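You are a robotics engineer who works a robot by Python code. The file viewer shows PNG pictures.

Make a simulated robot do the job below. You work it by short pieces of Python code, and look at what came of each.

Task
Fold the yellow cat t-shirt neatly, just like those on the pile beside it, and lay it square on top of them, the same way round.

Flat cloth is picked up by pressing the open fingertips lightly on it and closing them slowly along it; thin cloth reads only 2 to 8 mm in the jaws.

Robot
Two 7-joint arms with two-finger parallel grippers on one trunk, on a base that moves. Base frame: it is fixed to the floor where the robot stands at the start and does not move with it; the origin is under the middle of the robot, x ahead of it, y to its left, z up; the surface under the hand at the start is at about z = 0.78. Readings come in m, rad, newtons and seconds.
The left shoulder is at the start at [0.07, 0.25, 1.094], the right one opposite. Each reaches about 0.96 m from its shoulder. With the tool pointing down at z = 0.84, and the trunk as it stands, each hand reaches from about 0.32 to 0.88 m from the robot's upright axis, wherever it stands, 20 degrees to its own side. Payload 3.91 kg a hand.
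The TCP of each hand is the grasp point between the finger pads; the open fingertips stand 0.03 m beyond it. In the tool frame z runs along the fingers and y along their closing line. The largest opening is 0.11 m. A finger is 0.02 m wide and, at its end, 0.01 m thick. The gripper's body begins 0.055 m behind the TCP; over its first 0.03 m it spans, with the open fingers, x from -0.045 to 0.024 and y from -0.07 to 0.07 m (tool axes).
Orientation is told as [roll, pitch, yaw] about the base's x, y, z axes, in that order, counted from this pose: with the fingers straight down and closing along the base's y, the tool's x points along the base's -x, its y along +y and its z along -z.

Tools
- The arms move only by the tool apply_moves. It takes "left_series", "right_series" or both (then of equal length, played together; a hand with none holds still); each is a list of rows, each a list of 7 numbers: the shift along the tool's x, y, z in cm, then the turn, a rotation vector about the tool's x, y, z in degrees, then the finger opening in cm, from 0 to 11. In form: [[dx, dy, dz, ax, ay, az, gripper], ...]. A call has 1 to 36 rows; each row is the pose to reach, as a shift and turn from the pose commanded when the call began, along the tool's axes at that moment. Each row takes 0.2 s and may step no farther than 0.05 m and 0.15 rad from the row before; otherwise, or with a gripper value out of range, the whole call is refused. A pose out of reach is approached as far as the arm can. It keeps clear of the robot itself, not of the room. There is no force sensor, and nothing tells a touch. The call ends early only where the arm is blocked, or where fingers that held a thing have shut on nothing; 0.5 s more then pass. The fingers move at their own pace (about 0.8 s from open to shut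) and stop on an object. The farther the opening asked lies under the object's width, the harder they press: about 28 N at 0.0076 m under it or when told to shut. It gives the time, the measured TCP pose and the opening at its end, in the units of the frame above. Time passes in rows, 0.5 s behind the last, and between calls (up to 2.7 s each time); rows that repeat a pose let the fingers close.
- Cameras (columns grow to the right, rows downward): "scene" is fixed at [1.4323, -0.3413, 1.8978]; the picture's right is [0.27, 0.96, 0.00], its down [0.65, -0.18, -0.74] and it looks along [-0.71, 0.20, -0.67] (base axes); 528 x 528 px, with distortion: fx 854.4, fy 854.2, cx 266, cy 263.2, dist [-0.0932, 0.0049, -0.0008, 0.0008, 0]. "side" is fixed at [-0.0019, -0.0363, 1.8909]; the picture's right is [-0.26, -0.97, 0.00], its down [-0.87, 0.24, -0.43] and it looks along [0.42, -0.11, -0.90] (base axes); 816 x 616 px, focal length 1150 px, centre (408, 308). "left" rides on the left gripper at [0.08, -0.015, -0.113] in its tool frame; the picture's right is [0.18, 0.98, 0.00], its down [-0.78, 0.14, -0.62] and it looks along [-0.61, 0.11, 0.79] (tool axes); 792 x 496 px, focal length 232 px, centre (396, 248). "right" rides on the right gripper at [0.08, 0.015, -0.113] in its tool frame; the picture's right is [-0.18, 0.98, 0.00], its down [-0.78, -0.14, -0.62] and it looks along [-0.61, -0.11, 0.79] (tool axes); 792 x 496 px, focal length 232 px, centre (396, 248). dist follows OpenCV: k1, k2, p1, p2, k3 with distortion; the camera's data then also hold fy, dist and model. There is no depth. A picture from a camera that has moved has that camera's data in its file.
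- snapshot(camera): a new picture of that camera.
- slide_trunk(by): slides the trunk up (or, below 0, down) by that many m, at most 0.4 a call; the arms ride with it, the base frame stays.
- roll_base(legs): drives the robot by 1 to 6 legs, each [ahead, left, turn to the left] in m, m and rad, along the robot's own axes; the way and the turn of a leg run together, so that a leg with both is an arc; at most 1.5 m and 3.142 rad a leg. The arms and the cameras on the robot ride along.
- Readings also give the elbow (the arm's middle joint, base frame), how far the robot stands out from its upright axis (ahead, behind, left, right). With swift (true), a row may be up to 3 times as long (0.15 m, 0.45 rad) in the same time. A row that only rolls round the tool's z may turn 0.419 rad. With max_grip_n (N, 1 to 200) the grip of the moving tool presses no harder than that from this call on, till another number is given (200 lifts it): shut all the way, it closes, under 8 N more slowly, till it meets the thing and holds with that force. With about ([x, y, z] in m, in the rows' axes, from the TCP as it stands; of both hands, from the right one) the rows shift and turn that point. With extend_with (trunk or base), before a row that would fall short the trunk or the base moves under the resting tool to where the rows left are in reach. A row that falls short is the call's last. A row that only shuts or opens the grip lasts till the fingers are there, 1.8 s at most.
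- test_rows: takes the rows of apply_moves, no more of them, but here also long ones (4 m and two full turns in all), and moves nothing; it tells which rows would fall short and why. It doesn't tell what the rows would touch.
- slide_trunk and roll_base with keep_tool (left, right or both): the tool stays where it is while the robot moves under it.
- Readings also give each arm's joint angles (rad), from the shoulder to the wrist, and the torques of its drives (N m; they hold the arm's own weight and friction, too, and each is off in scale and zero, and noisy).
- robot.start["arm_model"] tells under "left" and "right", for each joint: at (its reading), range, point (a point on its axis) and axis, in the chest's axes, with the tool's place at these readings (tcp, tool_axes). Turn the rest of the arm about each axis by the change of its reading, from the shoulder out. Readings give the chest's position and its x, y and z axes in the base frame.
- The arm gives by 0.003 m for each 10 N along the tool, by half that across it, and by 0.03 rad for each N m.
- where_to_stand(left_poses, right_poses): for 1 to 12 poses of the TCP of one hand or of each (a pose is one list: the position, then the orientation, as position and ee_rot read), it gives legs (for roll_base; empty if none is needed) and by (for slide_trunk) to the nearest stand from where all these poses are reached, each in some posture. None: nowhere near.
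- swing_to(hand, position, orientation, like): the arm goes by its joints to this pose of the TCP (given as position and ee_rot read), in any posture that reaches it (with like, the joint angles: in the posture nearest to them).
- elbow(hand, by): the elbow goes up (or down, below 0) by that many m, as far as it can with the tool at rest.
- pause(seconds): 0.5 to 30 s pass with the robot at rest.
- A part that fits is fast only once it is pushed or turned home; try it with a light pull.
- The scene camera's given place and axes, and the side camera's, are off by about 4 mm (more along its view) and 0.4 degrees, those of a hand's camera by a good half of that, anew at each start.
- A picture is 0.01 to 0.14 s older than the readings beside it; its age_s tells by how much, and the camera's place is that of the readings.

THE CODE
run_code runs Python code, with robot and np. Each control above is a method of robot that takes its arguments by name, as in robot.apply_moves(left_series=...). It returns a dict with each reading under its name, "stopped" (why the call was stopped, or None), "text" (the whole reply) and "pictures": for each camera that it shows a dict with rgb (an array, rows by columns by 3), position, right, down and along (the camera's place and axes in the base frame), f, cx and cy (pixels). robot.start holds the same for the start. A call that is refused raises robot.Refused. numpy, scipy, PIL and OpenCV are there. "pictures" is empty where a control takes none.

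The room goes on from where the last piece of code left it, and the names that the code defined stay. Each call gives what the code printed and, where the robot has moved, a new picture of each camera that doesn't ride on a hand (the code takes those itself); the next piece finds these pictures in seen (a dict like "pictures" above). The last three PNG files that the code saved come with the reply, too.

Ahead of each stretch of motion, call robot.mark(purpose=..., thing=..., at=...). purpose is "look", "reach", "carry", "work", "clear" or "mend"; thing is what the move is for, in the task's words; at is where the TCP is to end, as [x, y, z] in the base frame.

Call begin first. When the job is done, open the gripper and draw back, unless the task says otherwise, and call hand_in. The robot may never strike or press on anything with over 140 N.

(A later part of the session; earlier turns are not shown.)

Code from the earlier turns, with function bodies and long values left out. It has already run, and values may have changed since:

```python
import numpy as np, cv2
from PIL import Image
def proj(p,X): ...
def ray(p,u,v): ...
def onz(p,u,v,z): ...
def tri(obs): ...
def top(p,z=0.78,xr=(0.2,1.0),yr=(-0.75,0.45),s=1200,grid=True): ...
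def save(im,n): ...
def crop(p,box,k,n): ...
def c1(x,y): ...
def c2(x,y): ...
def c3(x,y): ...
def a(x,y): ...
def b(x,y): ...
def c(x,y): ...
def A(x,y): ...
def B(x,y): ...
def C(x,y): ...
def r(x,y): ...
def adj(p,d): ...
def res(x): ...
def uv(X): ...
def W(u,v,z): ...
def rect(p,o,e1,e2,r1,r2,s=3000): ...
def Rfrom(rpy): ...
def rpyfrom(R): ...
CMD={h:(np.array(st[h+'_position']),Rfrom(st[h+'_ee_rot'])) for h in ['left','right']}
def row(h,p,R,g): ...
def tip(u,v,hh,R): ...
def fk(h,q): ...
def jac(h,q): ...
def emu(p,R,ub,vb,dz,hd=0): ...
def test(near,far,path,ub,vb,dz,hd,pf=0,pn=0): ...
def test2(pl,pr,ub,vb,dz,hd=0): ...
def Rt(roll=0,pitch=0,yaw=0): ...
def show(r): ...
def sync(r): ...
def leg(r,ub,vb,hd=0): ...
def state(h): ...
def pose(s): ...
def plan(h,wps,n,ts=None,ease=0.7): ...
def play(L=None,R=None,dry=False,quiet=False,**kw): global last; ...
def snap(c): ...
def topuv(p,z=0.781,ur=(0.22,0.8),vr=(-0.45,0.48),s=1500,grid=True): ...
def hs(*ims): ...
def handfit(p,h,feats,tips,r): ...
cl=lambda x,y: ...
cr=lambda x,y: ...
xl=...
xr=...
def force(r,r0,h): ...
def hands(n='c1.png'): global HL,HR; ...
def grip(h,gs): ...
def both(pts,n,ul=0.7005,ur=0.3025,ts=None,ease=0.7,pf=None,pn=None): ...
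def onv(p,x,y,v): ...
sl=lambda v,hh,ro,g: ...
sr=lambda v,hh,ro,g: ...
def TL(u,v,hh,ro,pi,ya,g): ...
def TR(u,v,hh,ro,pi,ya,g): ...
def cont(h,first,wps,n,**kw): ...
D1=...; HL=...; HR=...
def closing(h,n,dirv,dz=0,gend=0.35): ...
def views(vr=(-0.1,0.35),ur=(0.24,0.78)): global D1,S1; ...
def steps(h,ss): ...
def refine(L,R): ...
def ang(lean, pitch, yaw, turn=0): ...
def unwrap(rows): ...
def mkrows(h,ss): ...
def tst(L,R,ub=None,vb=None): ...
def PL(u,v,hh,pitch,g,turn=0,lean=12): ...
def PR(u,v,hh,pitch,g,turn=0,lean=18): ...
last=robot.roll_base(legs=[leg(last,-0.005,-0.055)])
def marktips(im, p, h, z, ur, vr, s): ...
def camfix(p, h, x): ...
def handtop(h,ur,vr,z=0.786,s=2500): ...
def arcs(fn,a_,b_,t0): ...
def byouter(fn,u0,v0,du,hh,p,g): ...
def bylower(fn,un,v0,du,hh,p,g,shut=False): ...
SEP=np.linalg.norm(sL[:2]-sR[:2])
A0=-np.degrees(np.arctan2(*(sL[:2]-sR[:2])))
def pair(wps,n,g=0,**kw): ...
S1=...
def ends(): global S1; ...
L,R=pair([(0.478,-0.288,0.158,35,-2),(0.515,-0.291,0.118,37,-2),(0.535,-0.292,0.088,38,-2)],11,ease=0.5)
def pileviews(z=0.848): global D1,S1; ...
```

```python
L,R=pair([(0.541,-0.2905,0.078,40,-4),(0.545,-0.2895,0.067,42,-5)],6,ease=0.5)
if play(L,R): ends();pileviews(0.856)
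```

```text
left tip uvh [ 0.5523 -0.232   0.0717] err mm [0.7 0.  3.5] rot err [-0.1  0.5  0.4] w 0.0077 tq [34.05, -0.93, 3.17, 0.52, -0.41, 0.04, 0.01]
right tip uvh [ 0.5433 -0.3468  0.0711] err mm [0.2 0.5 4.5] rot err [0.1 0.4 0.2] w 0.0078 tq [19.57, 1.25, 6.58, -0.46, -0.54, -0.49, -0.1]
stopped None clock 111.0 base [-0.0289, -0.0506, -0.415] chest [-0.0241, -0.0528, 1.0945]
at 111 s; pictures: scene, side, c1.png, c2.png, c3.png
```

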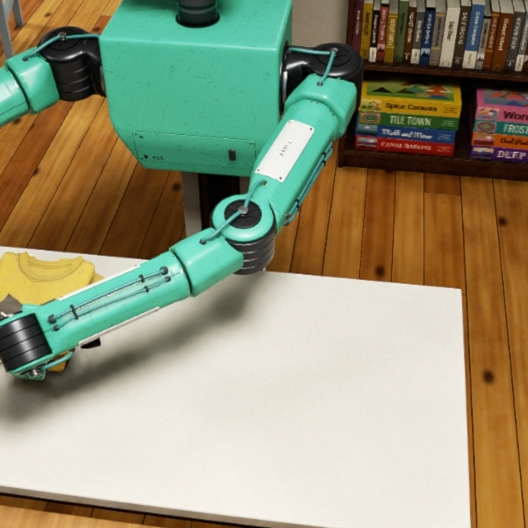

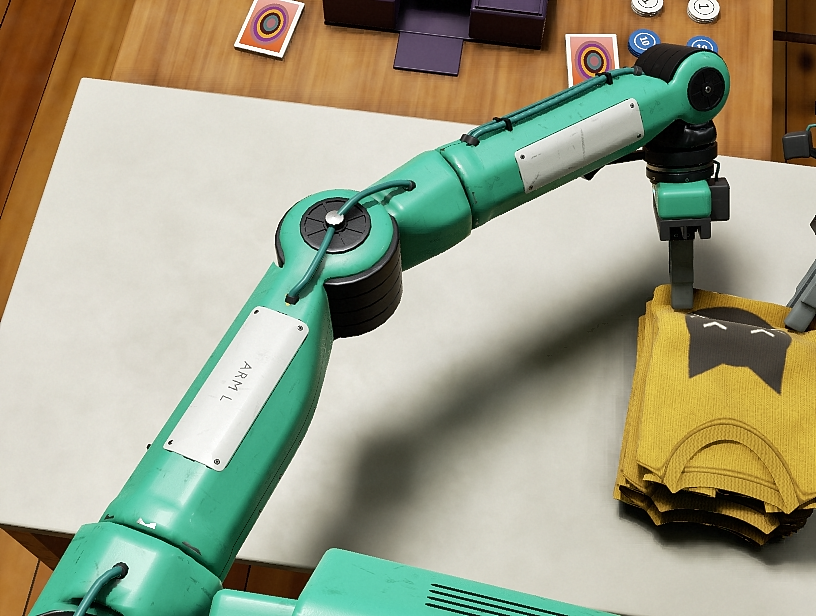

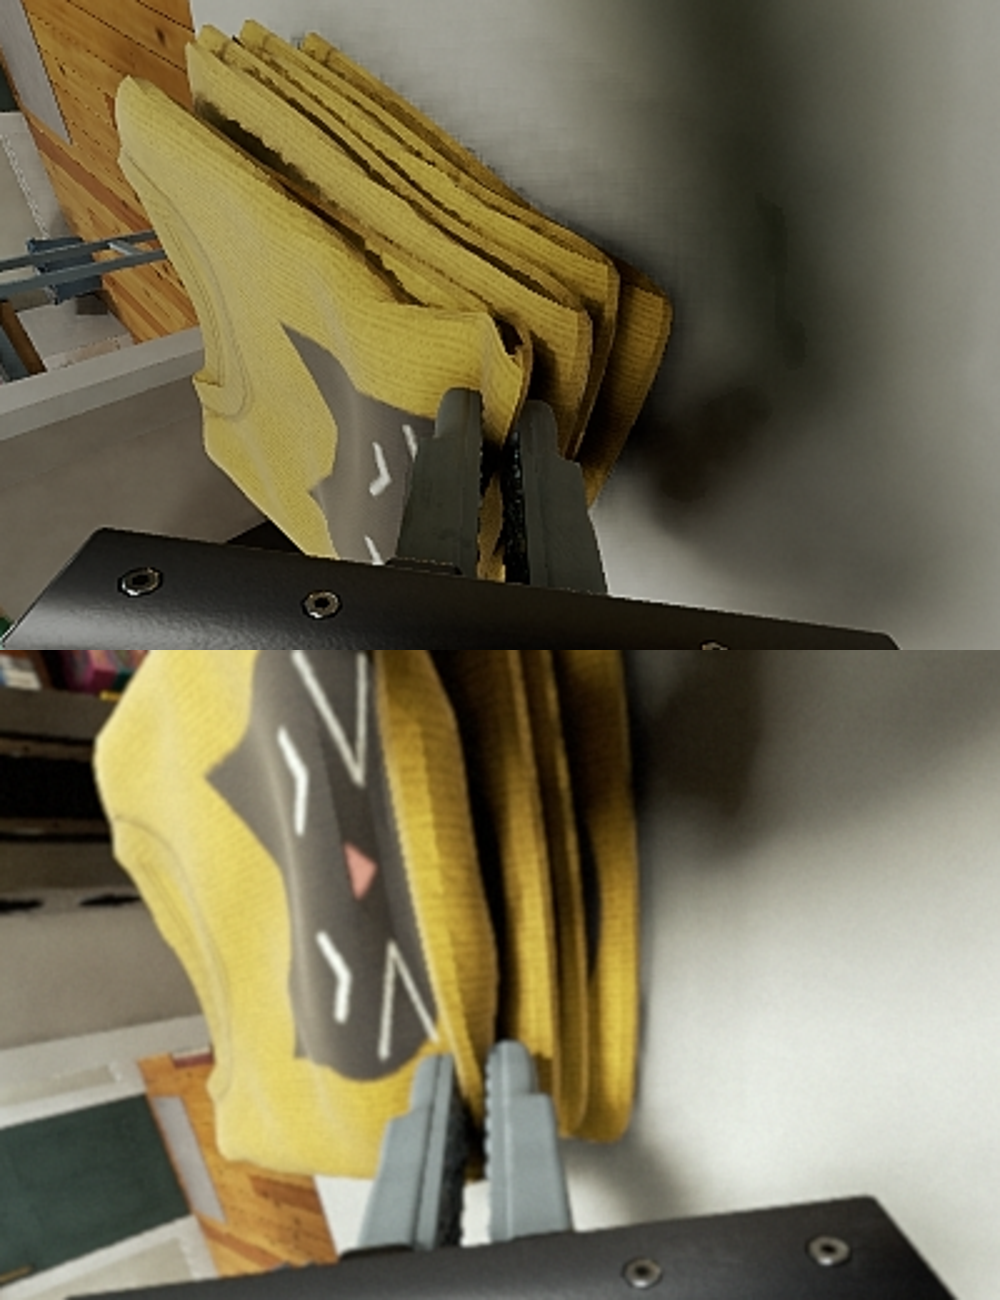

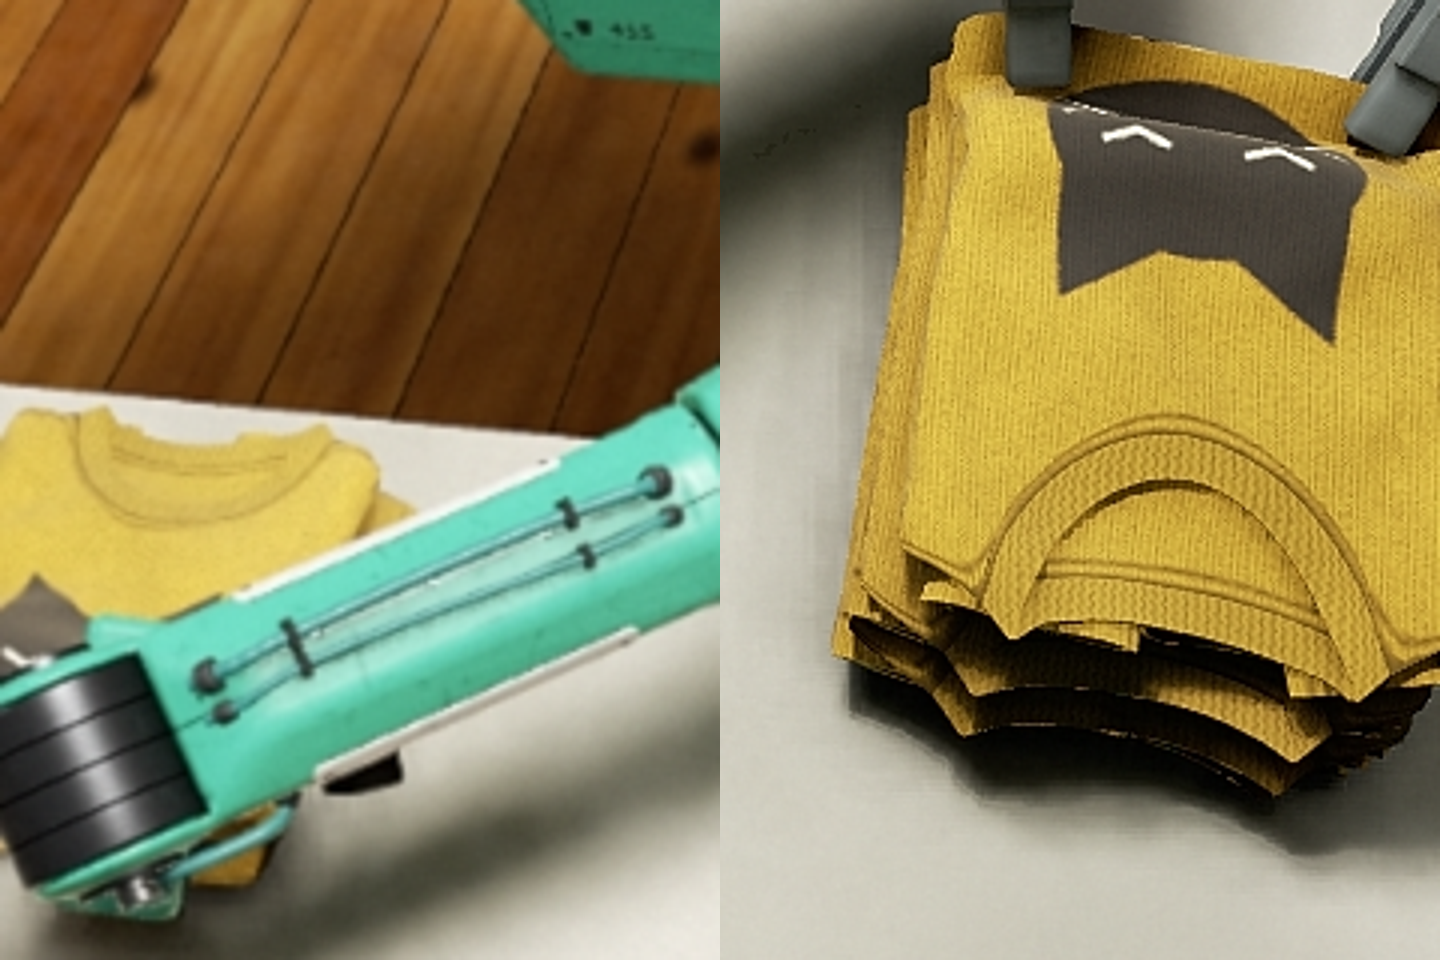

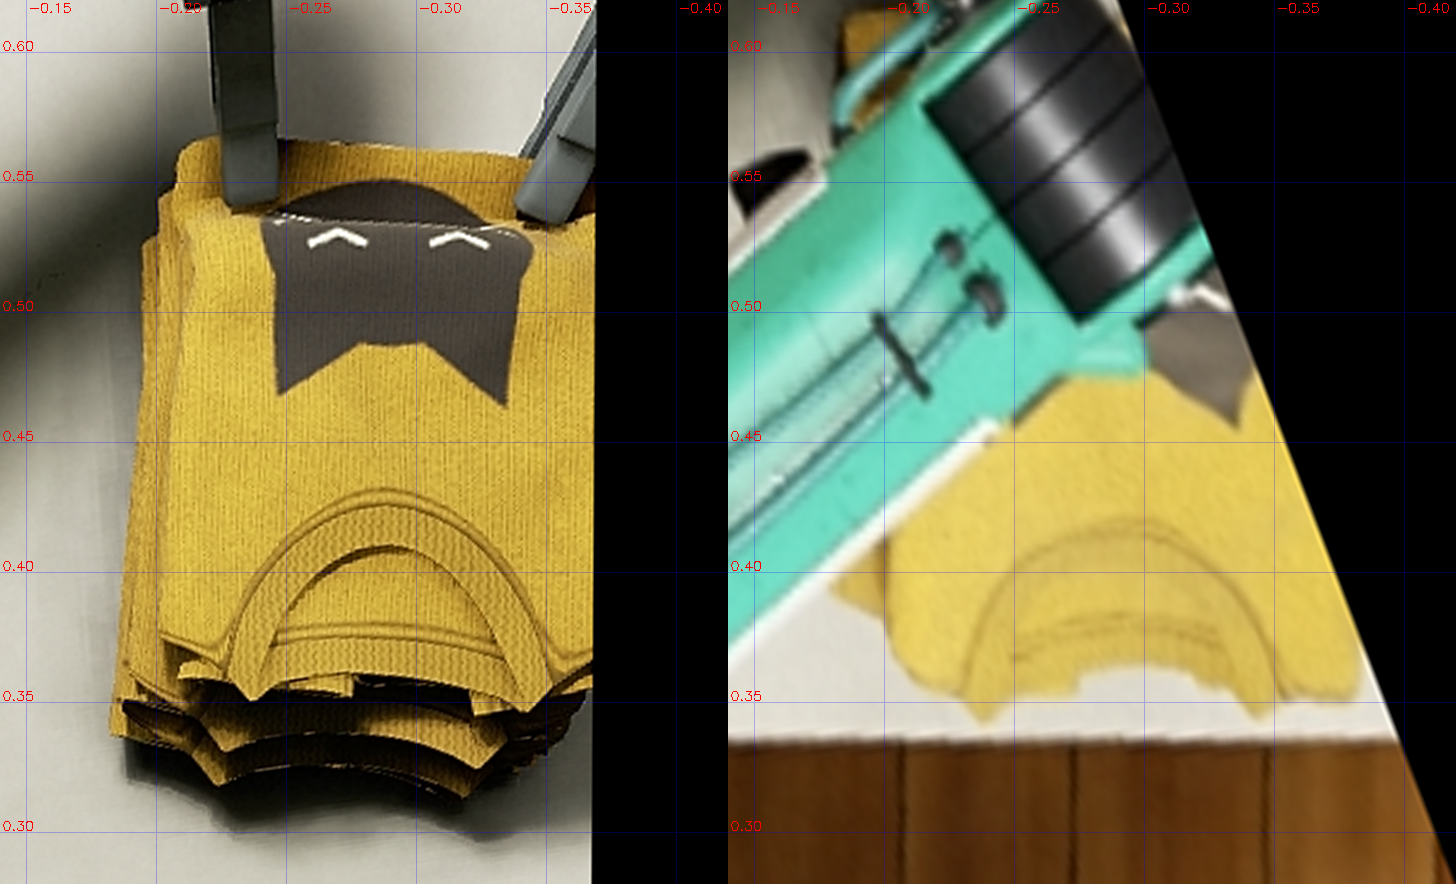

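```python
robot.mark(purpose='clear',thing='yellow cat t-shirt',at=W(0.575,-0.29,0.93).tolist())
def pairrows(rows):
    L=[];R=[]
    for u,v,hh,p,a_,g in rows:
        e=np.array([-np.sin(np.radians(a_)),np.cos(np.radians(a_))])*SEP/2
        L.append(PL(u+e[0],v+e[1],hh,p,g,turn=a_-A0-5));R.append(PR(u-e[0],v-e[1],hh,p,g,turn=a_-A0-5))
    return refine(np.array(L),np.array(R))
v_=-0.2895
L,R=pairrows([(0.545,v_,0.0725,42,-5,1.5),(0.5455,v_,0.0745,42,-5,1.8),(0.551,v_,0.0765,40,-5,1.9),(0.559,v_,0.080,37,-5,1.9),(0.568,v_,0.087,32,-5,1.9),(0.575,v_,0.098,26,-5,1.9),(0.577,v_,0.112,19,-5,1.9),(0.572,v_,0.125,12,-5,1.9)])
if play(L,R): ends();pileviews(0.856)
```

```text
left tip uvh [ 0.5801 -0.2313  0.1273] err mm [1.4 0.6 1.3] rot err [-0.2  0.   0.2] w 0.0177 tq [35.92, -0.39, 7.13, -0.68, 0.4, 0.01, 0.05]
right tip uvh [ 0.57   -0.346   0.1259] err mm [-0.3  1.2  1.4] rot err [ 0.  -0.1  0. ] w 0.0179 tq [22.24, 0.91, 9.49, -0.26, 0.14, -0.07, -0.09]
stopped None clock 113.0 base [-0.0289, -0.0506, -0.415] chest [-0.0237, -0.0534, 1.0943]
at 113 s; pictures: scene, side, c1.png, c2.png, c3.png
```

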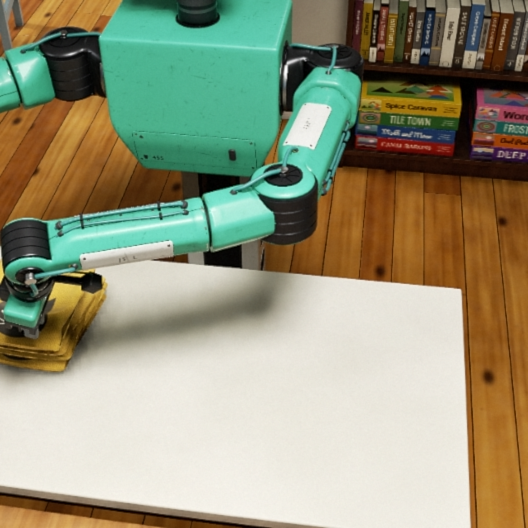

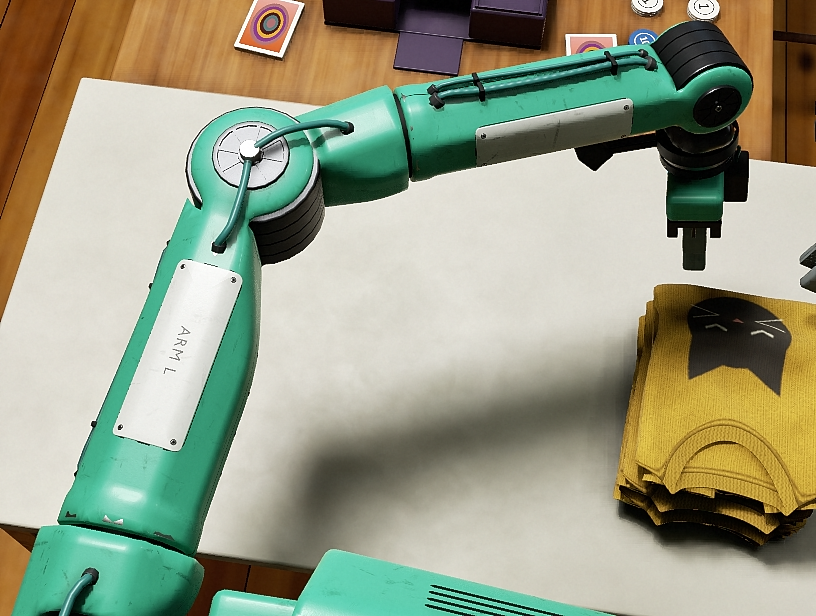

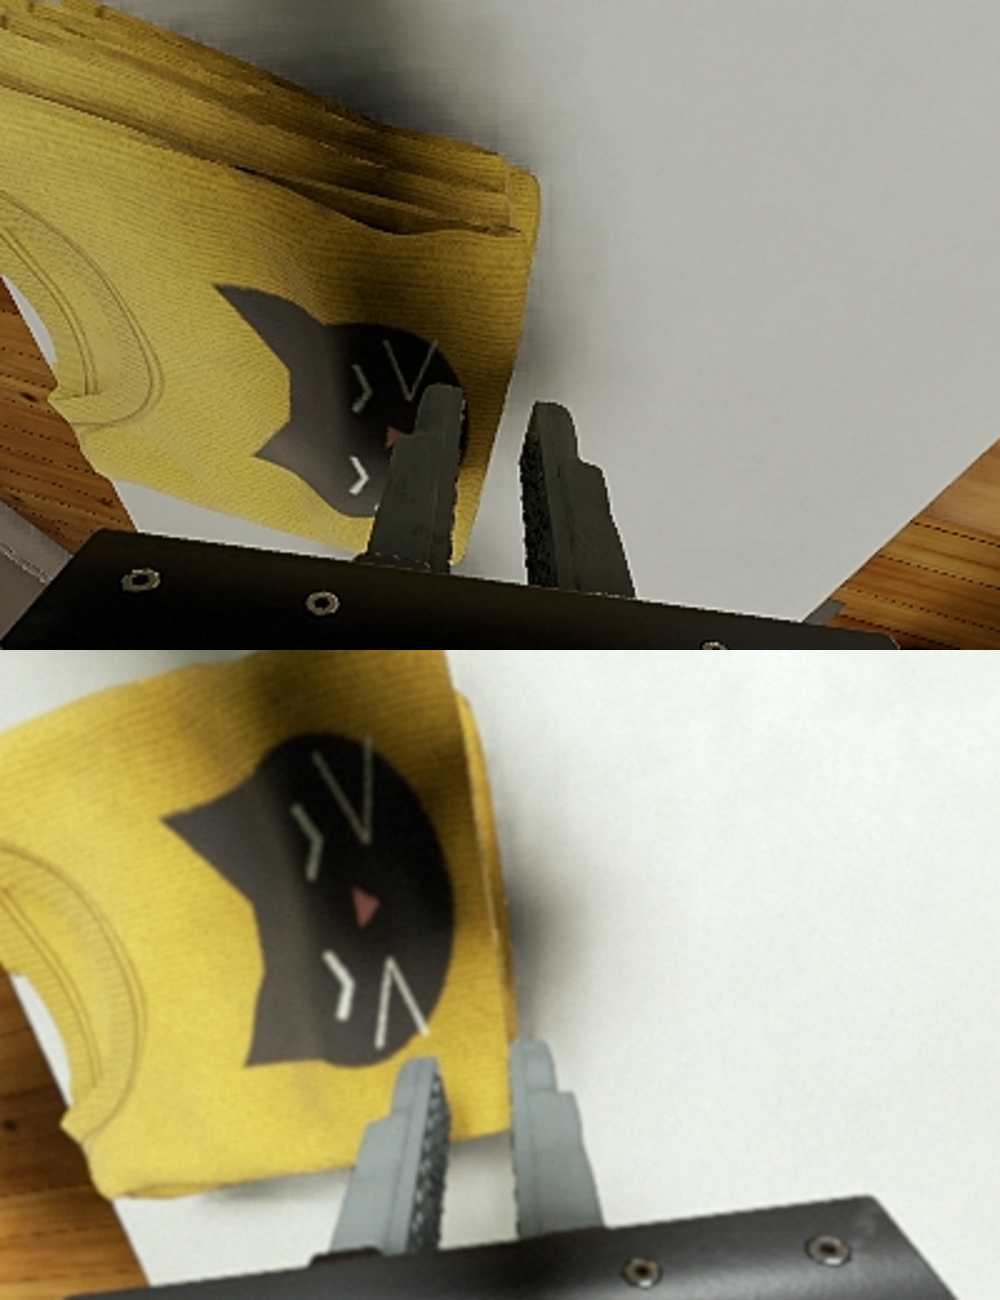

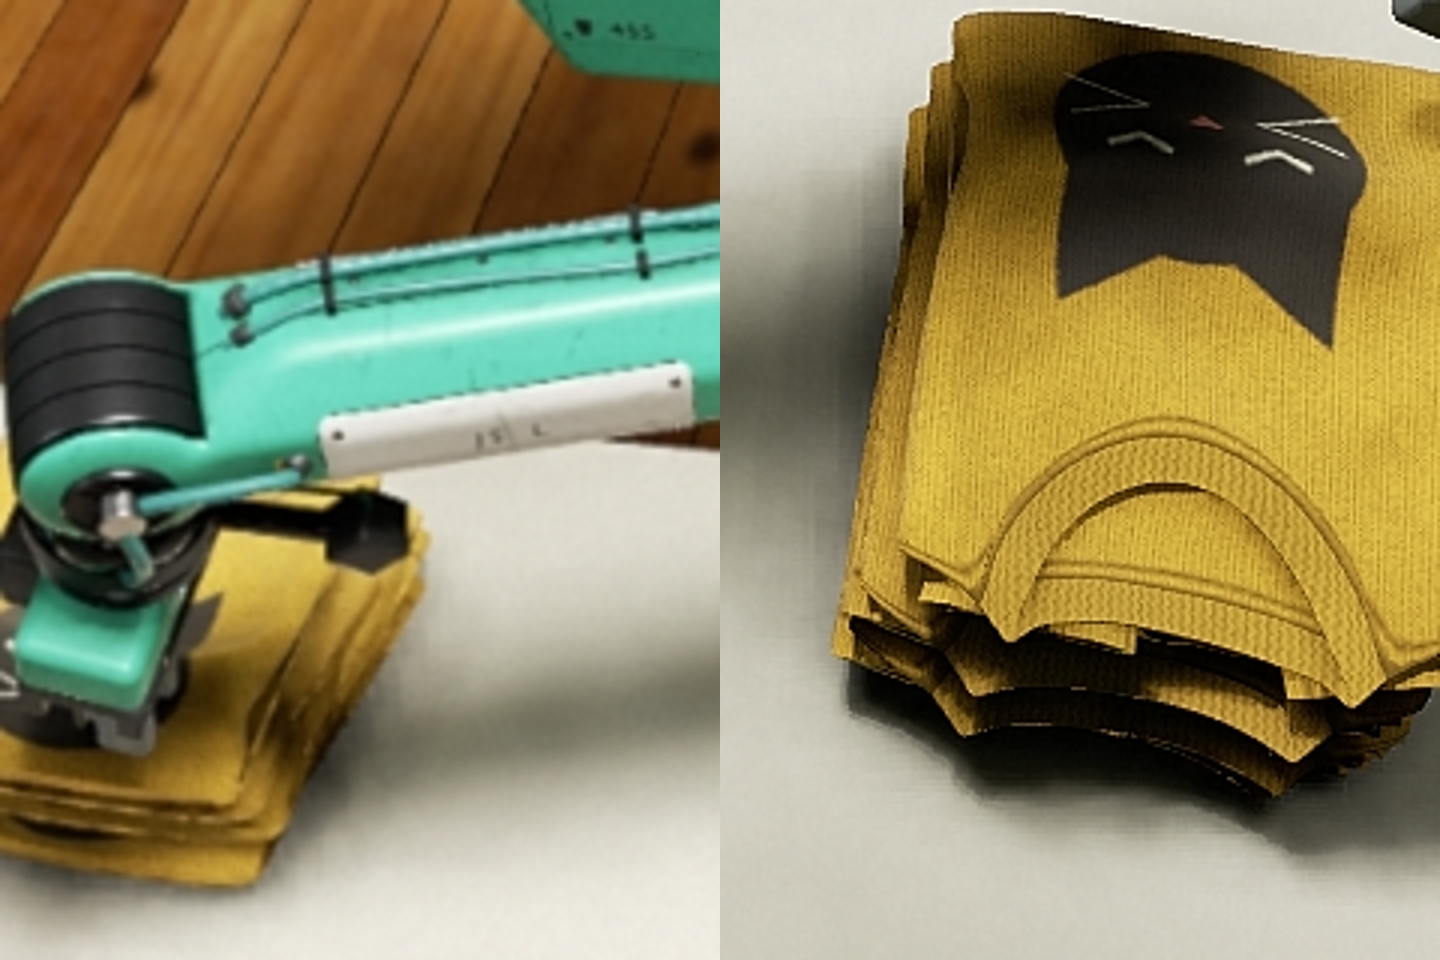

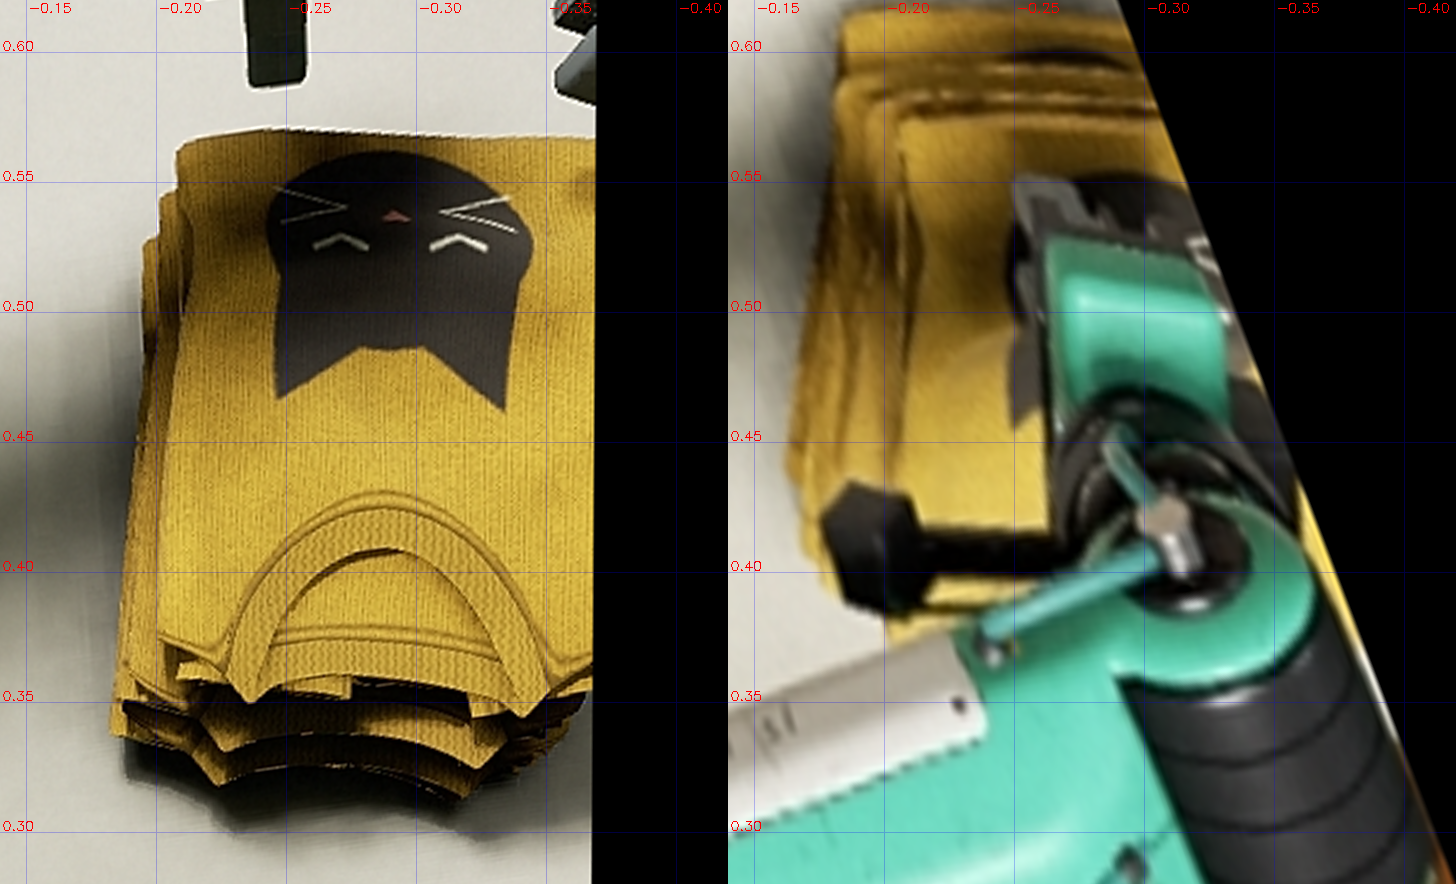

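```python
HLc=camfix(HL,'left',xl);HRc=camfix(HR,'right',xr)
sd=lambda x,y:(D1,576+(x-720)/3-.5,280+y/3-.5);hl=lambda x,y:(HLc,200+x/2.5-.5,40+y/2.5-.5);hr=lambda x,y:(HRc,200+x/2.5-.5,40+(y-650)/2.5-.5)
for n,o in dict(earL=[sd(1061,298),hl(216,286),hr(163,820)],earR=[sd(1333,351),hl(256,455),hr(246,1065)],eyeL=[sd(1143,134),hl(368,395),hr(317,840)],eyeR=[sd(1280,152),hl(364,478),hr(349,985)],nose=[sd(1206,122),hr(365,906)],whiskL=[sd(1149,103),hl(411,398),hr(367,843)],colR=[sd(1353,707),hl(48,398),hr(62,1127)]).items():
    X,e=tri(o);print(n,uv(X)-[0,0,0.78],e)
kw=dict(z=0.853,ur=(0.3,0.62),vr=(-0.42,-0.16),s=2600)
save(hs(topuv(HLc,**kw),topuv(HRc,**kw)),'c1.png')
```

```text
earL [ 0.4639 -0.2456  0.0801] [array([-0.8,  1.1]), array([-2.2,  2.2]), array([ 2.8, -1.7])]
earR [ 0.4604 -0.3334  0.0769] [array([-0.8,  0.4]), array([-2.4,  1.1]), array([ 3.1, -0.8])]
eyeL [ 0.5234 -0.2687  0.0872] [array([-0.4,  0.5]), array([-2.8,  0.8]), array([ 3.4, -1.2])]
eyeR [ 0.5218 -0.3127  0.0899] [array([-0.1,  0.9]), array([-2.2,  1.1]), array([ 3.1, -1.7])]
nose [ 0.531  -0.2901  0.0873] [array([0.8, 0.4]), array([ 0.1, -1.2])]
whiskL [ 0.5377 -0.2716  0.0801] [array([-0.7,  1.2]), array([-3.1,  1.6]), array([ 4.2, -2.2])]
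colR [ 0.3443 -0.3425  0.0725] [array([0.2, 1.5]), array([-1.5,  2.5]), array([ 2.3, -2.6])]
at 113 s; pictures: c1.png
```

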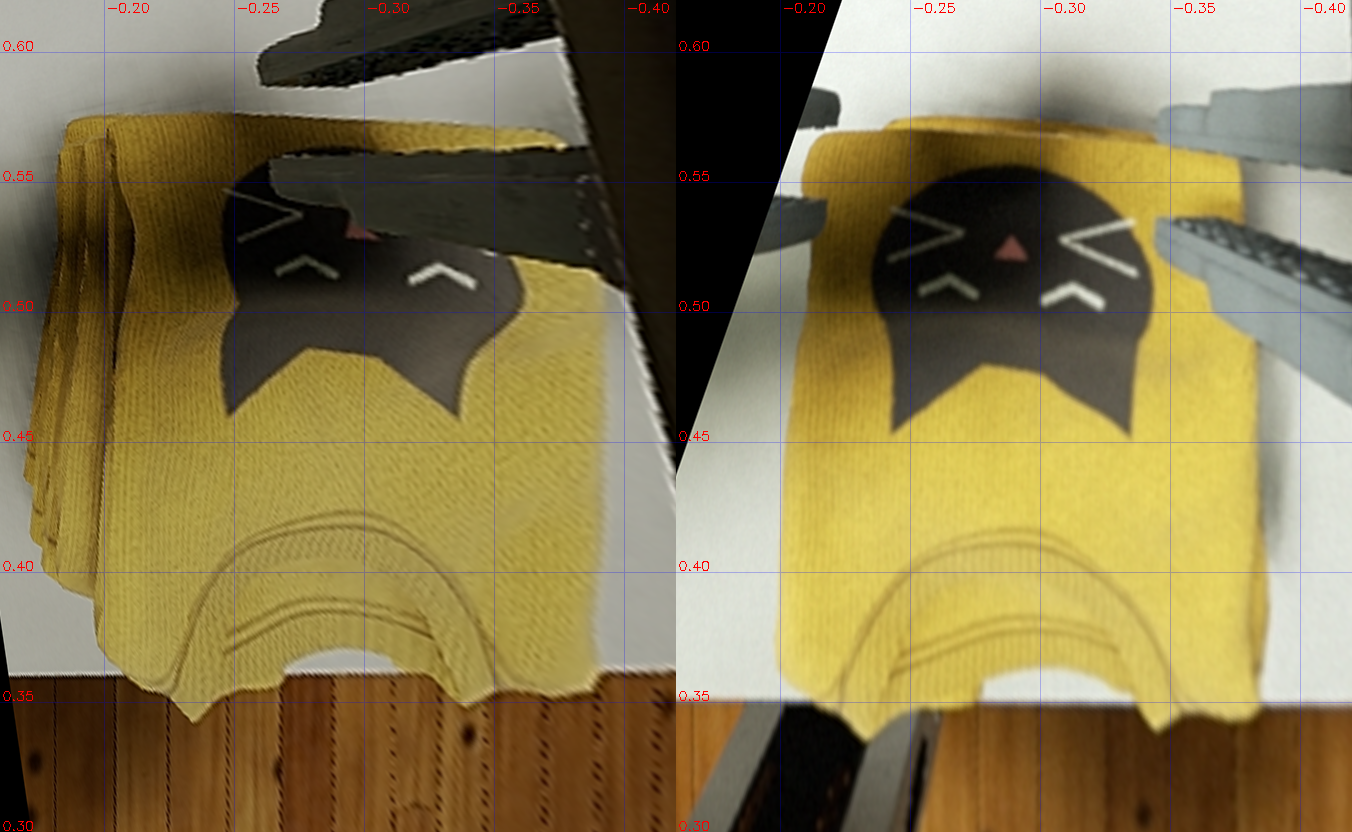

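```python
robot.mark(purpose='work',thing='yellow cat t-shirt',at=W(0.468,-0.29,0.88).tolist())
free=last
L=plan('left',[PL(0.50,-0.236,0.118,3,8.5,turn=-3),PL(0.47,-0.234,0.095,0,9.5,turn=-3),PL(0.468,-0.234,0.0715,0,9.5,turn=-3)],11,ts=[4,7,11],ease=0.4)
R=plan('right',[PR(0.493,-0.344,0.118,3,8.5,turn=-3),PR(0.466,-0.342,0.095,0,9.5,turn=-3),PR(0.464,-0.342,0.0715,0,9.5,turn=-3)],11,ts=[4,7,11],ease=0.4)
L,R=refine(L,R)
if play(L,R): print([force(last,free,h) for h in CMD]);ends()
```

```text
left tip uvh [ 0.4709 -0.2298  0.0755] err mm [0.8 0.2 3. ] rot err [-0.  -0.1  0.3] w 0.0944 tq [30.4, -0.16, 6.98, -0.88, 0.16, 0.04, 0.08]
right tip uvh [ 0.4667 -0.3456  0.0733] err mm [-0.3  0.3  2.3] rot err [ 0.1 -0.1  0.2] w 0.0938 tq [12.26, 3.61, 7.48, 0.08, -0.05, -0.22, -0.03]
stopped None clock 115.5 base [-0.0289, -0.0506, -0.415] chest [-0.0242, -0.0532, 1.0951]
[array([-0.9,  3.5,  7.7]), array([ 6.7,  5.1, 12.3])]
at 116 s; pictures: scene, side, c1.png, c2.png
```

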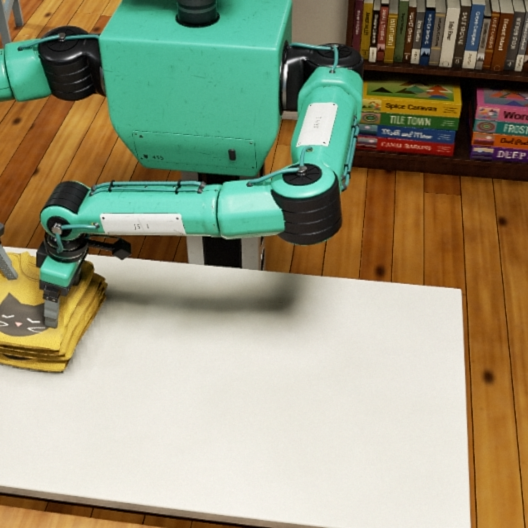

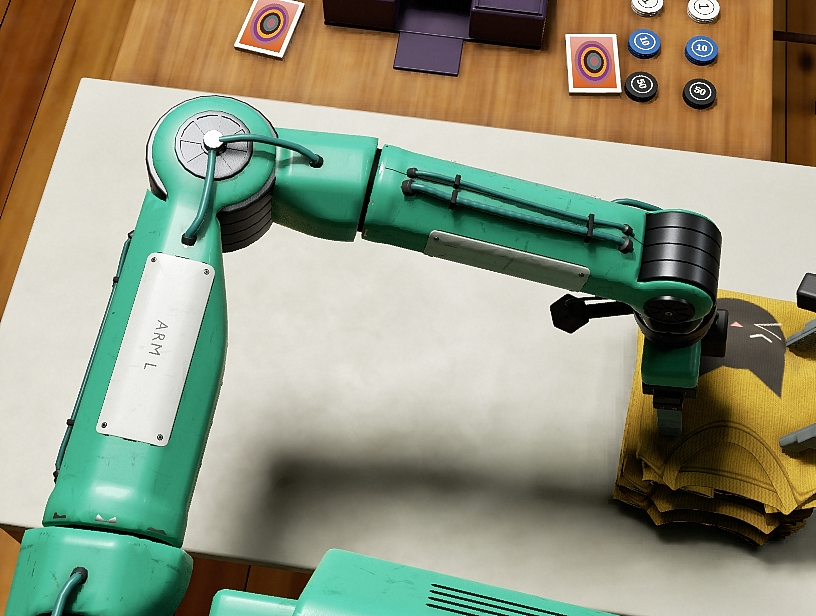

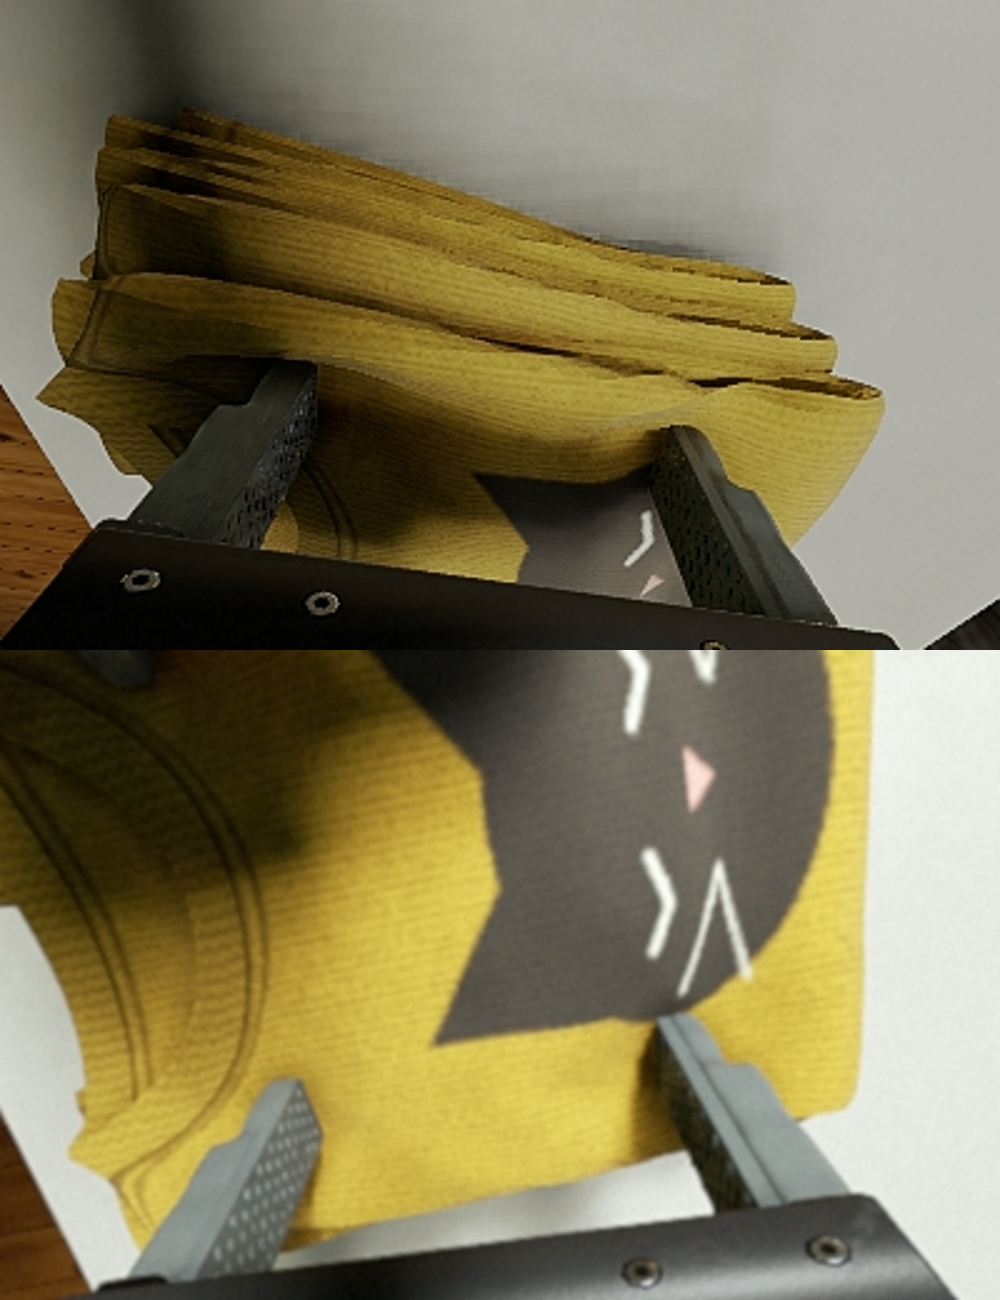

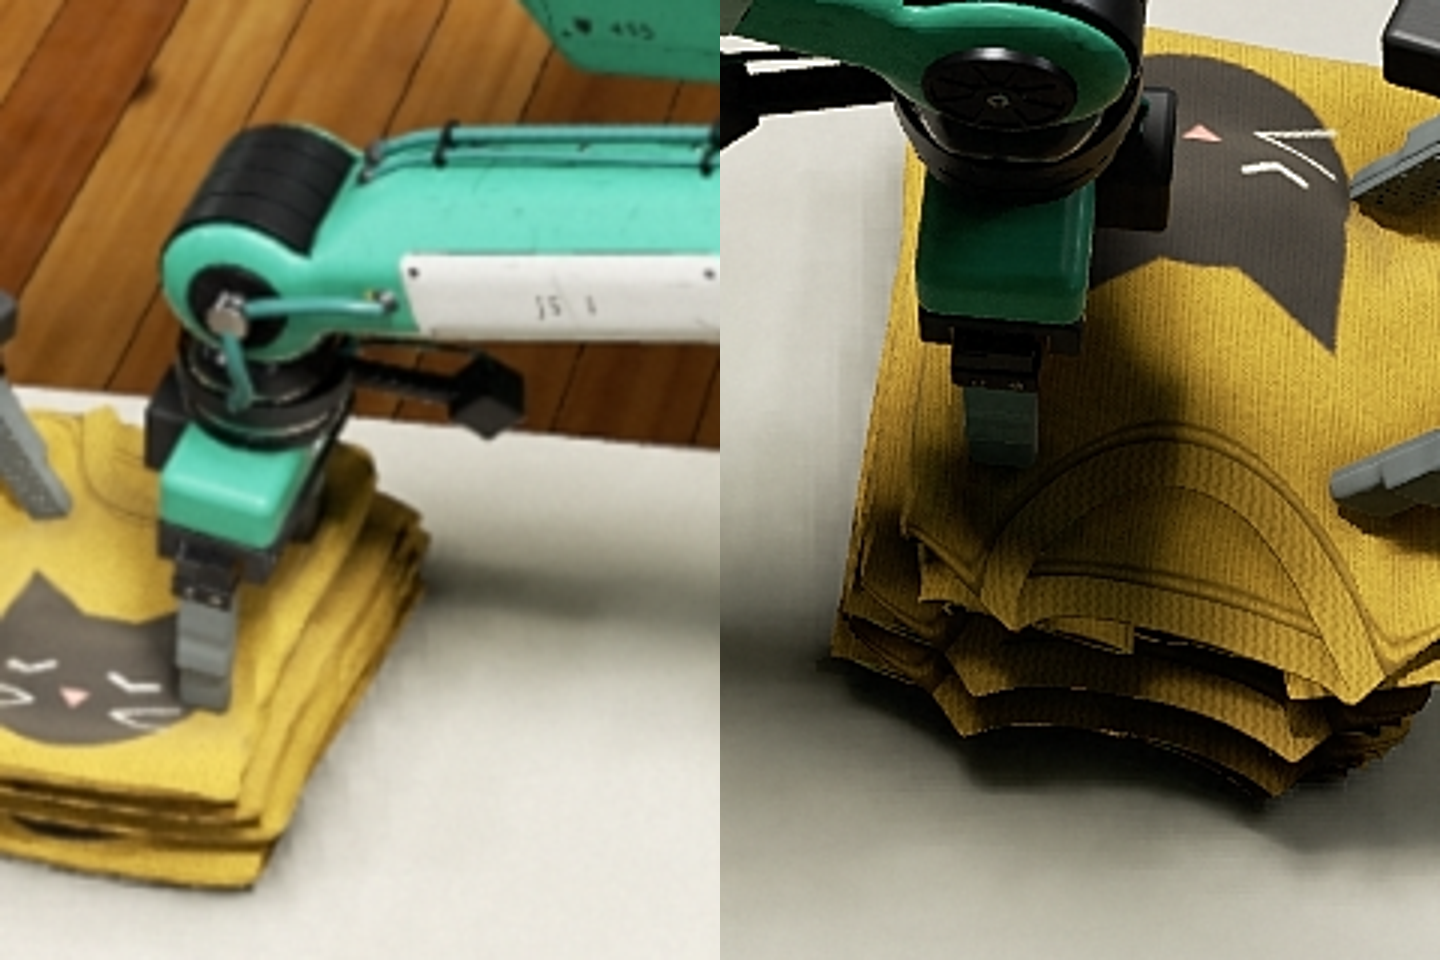

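```python
rows=[(-0.001,0.0005,0.0012),(-0.004,0.0015,0.0012),(-0.007,0.0025,0.0012),(-0.0095,0.0035,0.0012),(-0.0095,0.0035,0.006),(-0.0095,0.0035,0.018),(-0.009,0.0035,0.036),(-0.008,0.0035,0.05)]
L=np.array([PL(0.468+a_,-0.234+b_,0.0715+c_+0.0005,0,9.5,turn=-3) for a_,b_,c_ in rows]);R=np.array([PR(0.464+a_,-0.342+b_,0.0715+c_,0,9.5,turn=-3) for a_,b_,c_ in rows])
if play(L,R): ends();pileviews(0.856)
```

```text
left tip uvh [ 0.4629 -0.226   0.1249] err mm [0.8 0.5 1.9] rot err [ 0.  -0.   0.3] w 0.0944 tq [31.34, 0.89, 7.8, -1.41, 0.11, 0.16, 0.11]
right tip uvh [ 0.4588 -0.3419  0.1217] err mm [-0.1  0.5  0.7] rot err [ 0.2 -0.   0. ] w 0.0938 tq [14.08, 1.44, 8.98, -0.61, 0.08, -0.35, -0.04]
stopped None clock 118.0 base [-0.0289, -0.0506, -0.415] chest [-0.0239, -0.0534, 1.0954]
at 118 s; pictures: scene, side, c1.png, c2.png, c3.png
```

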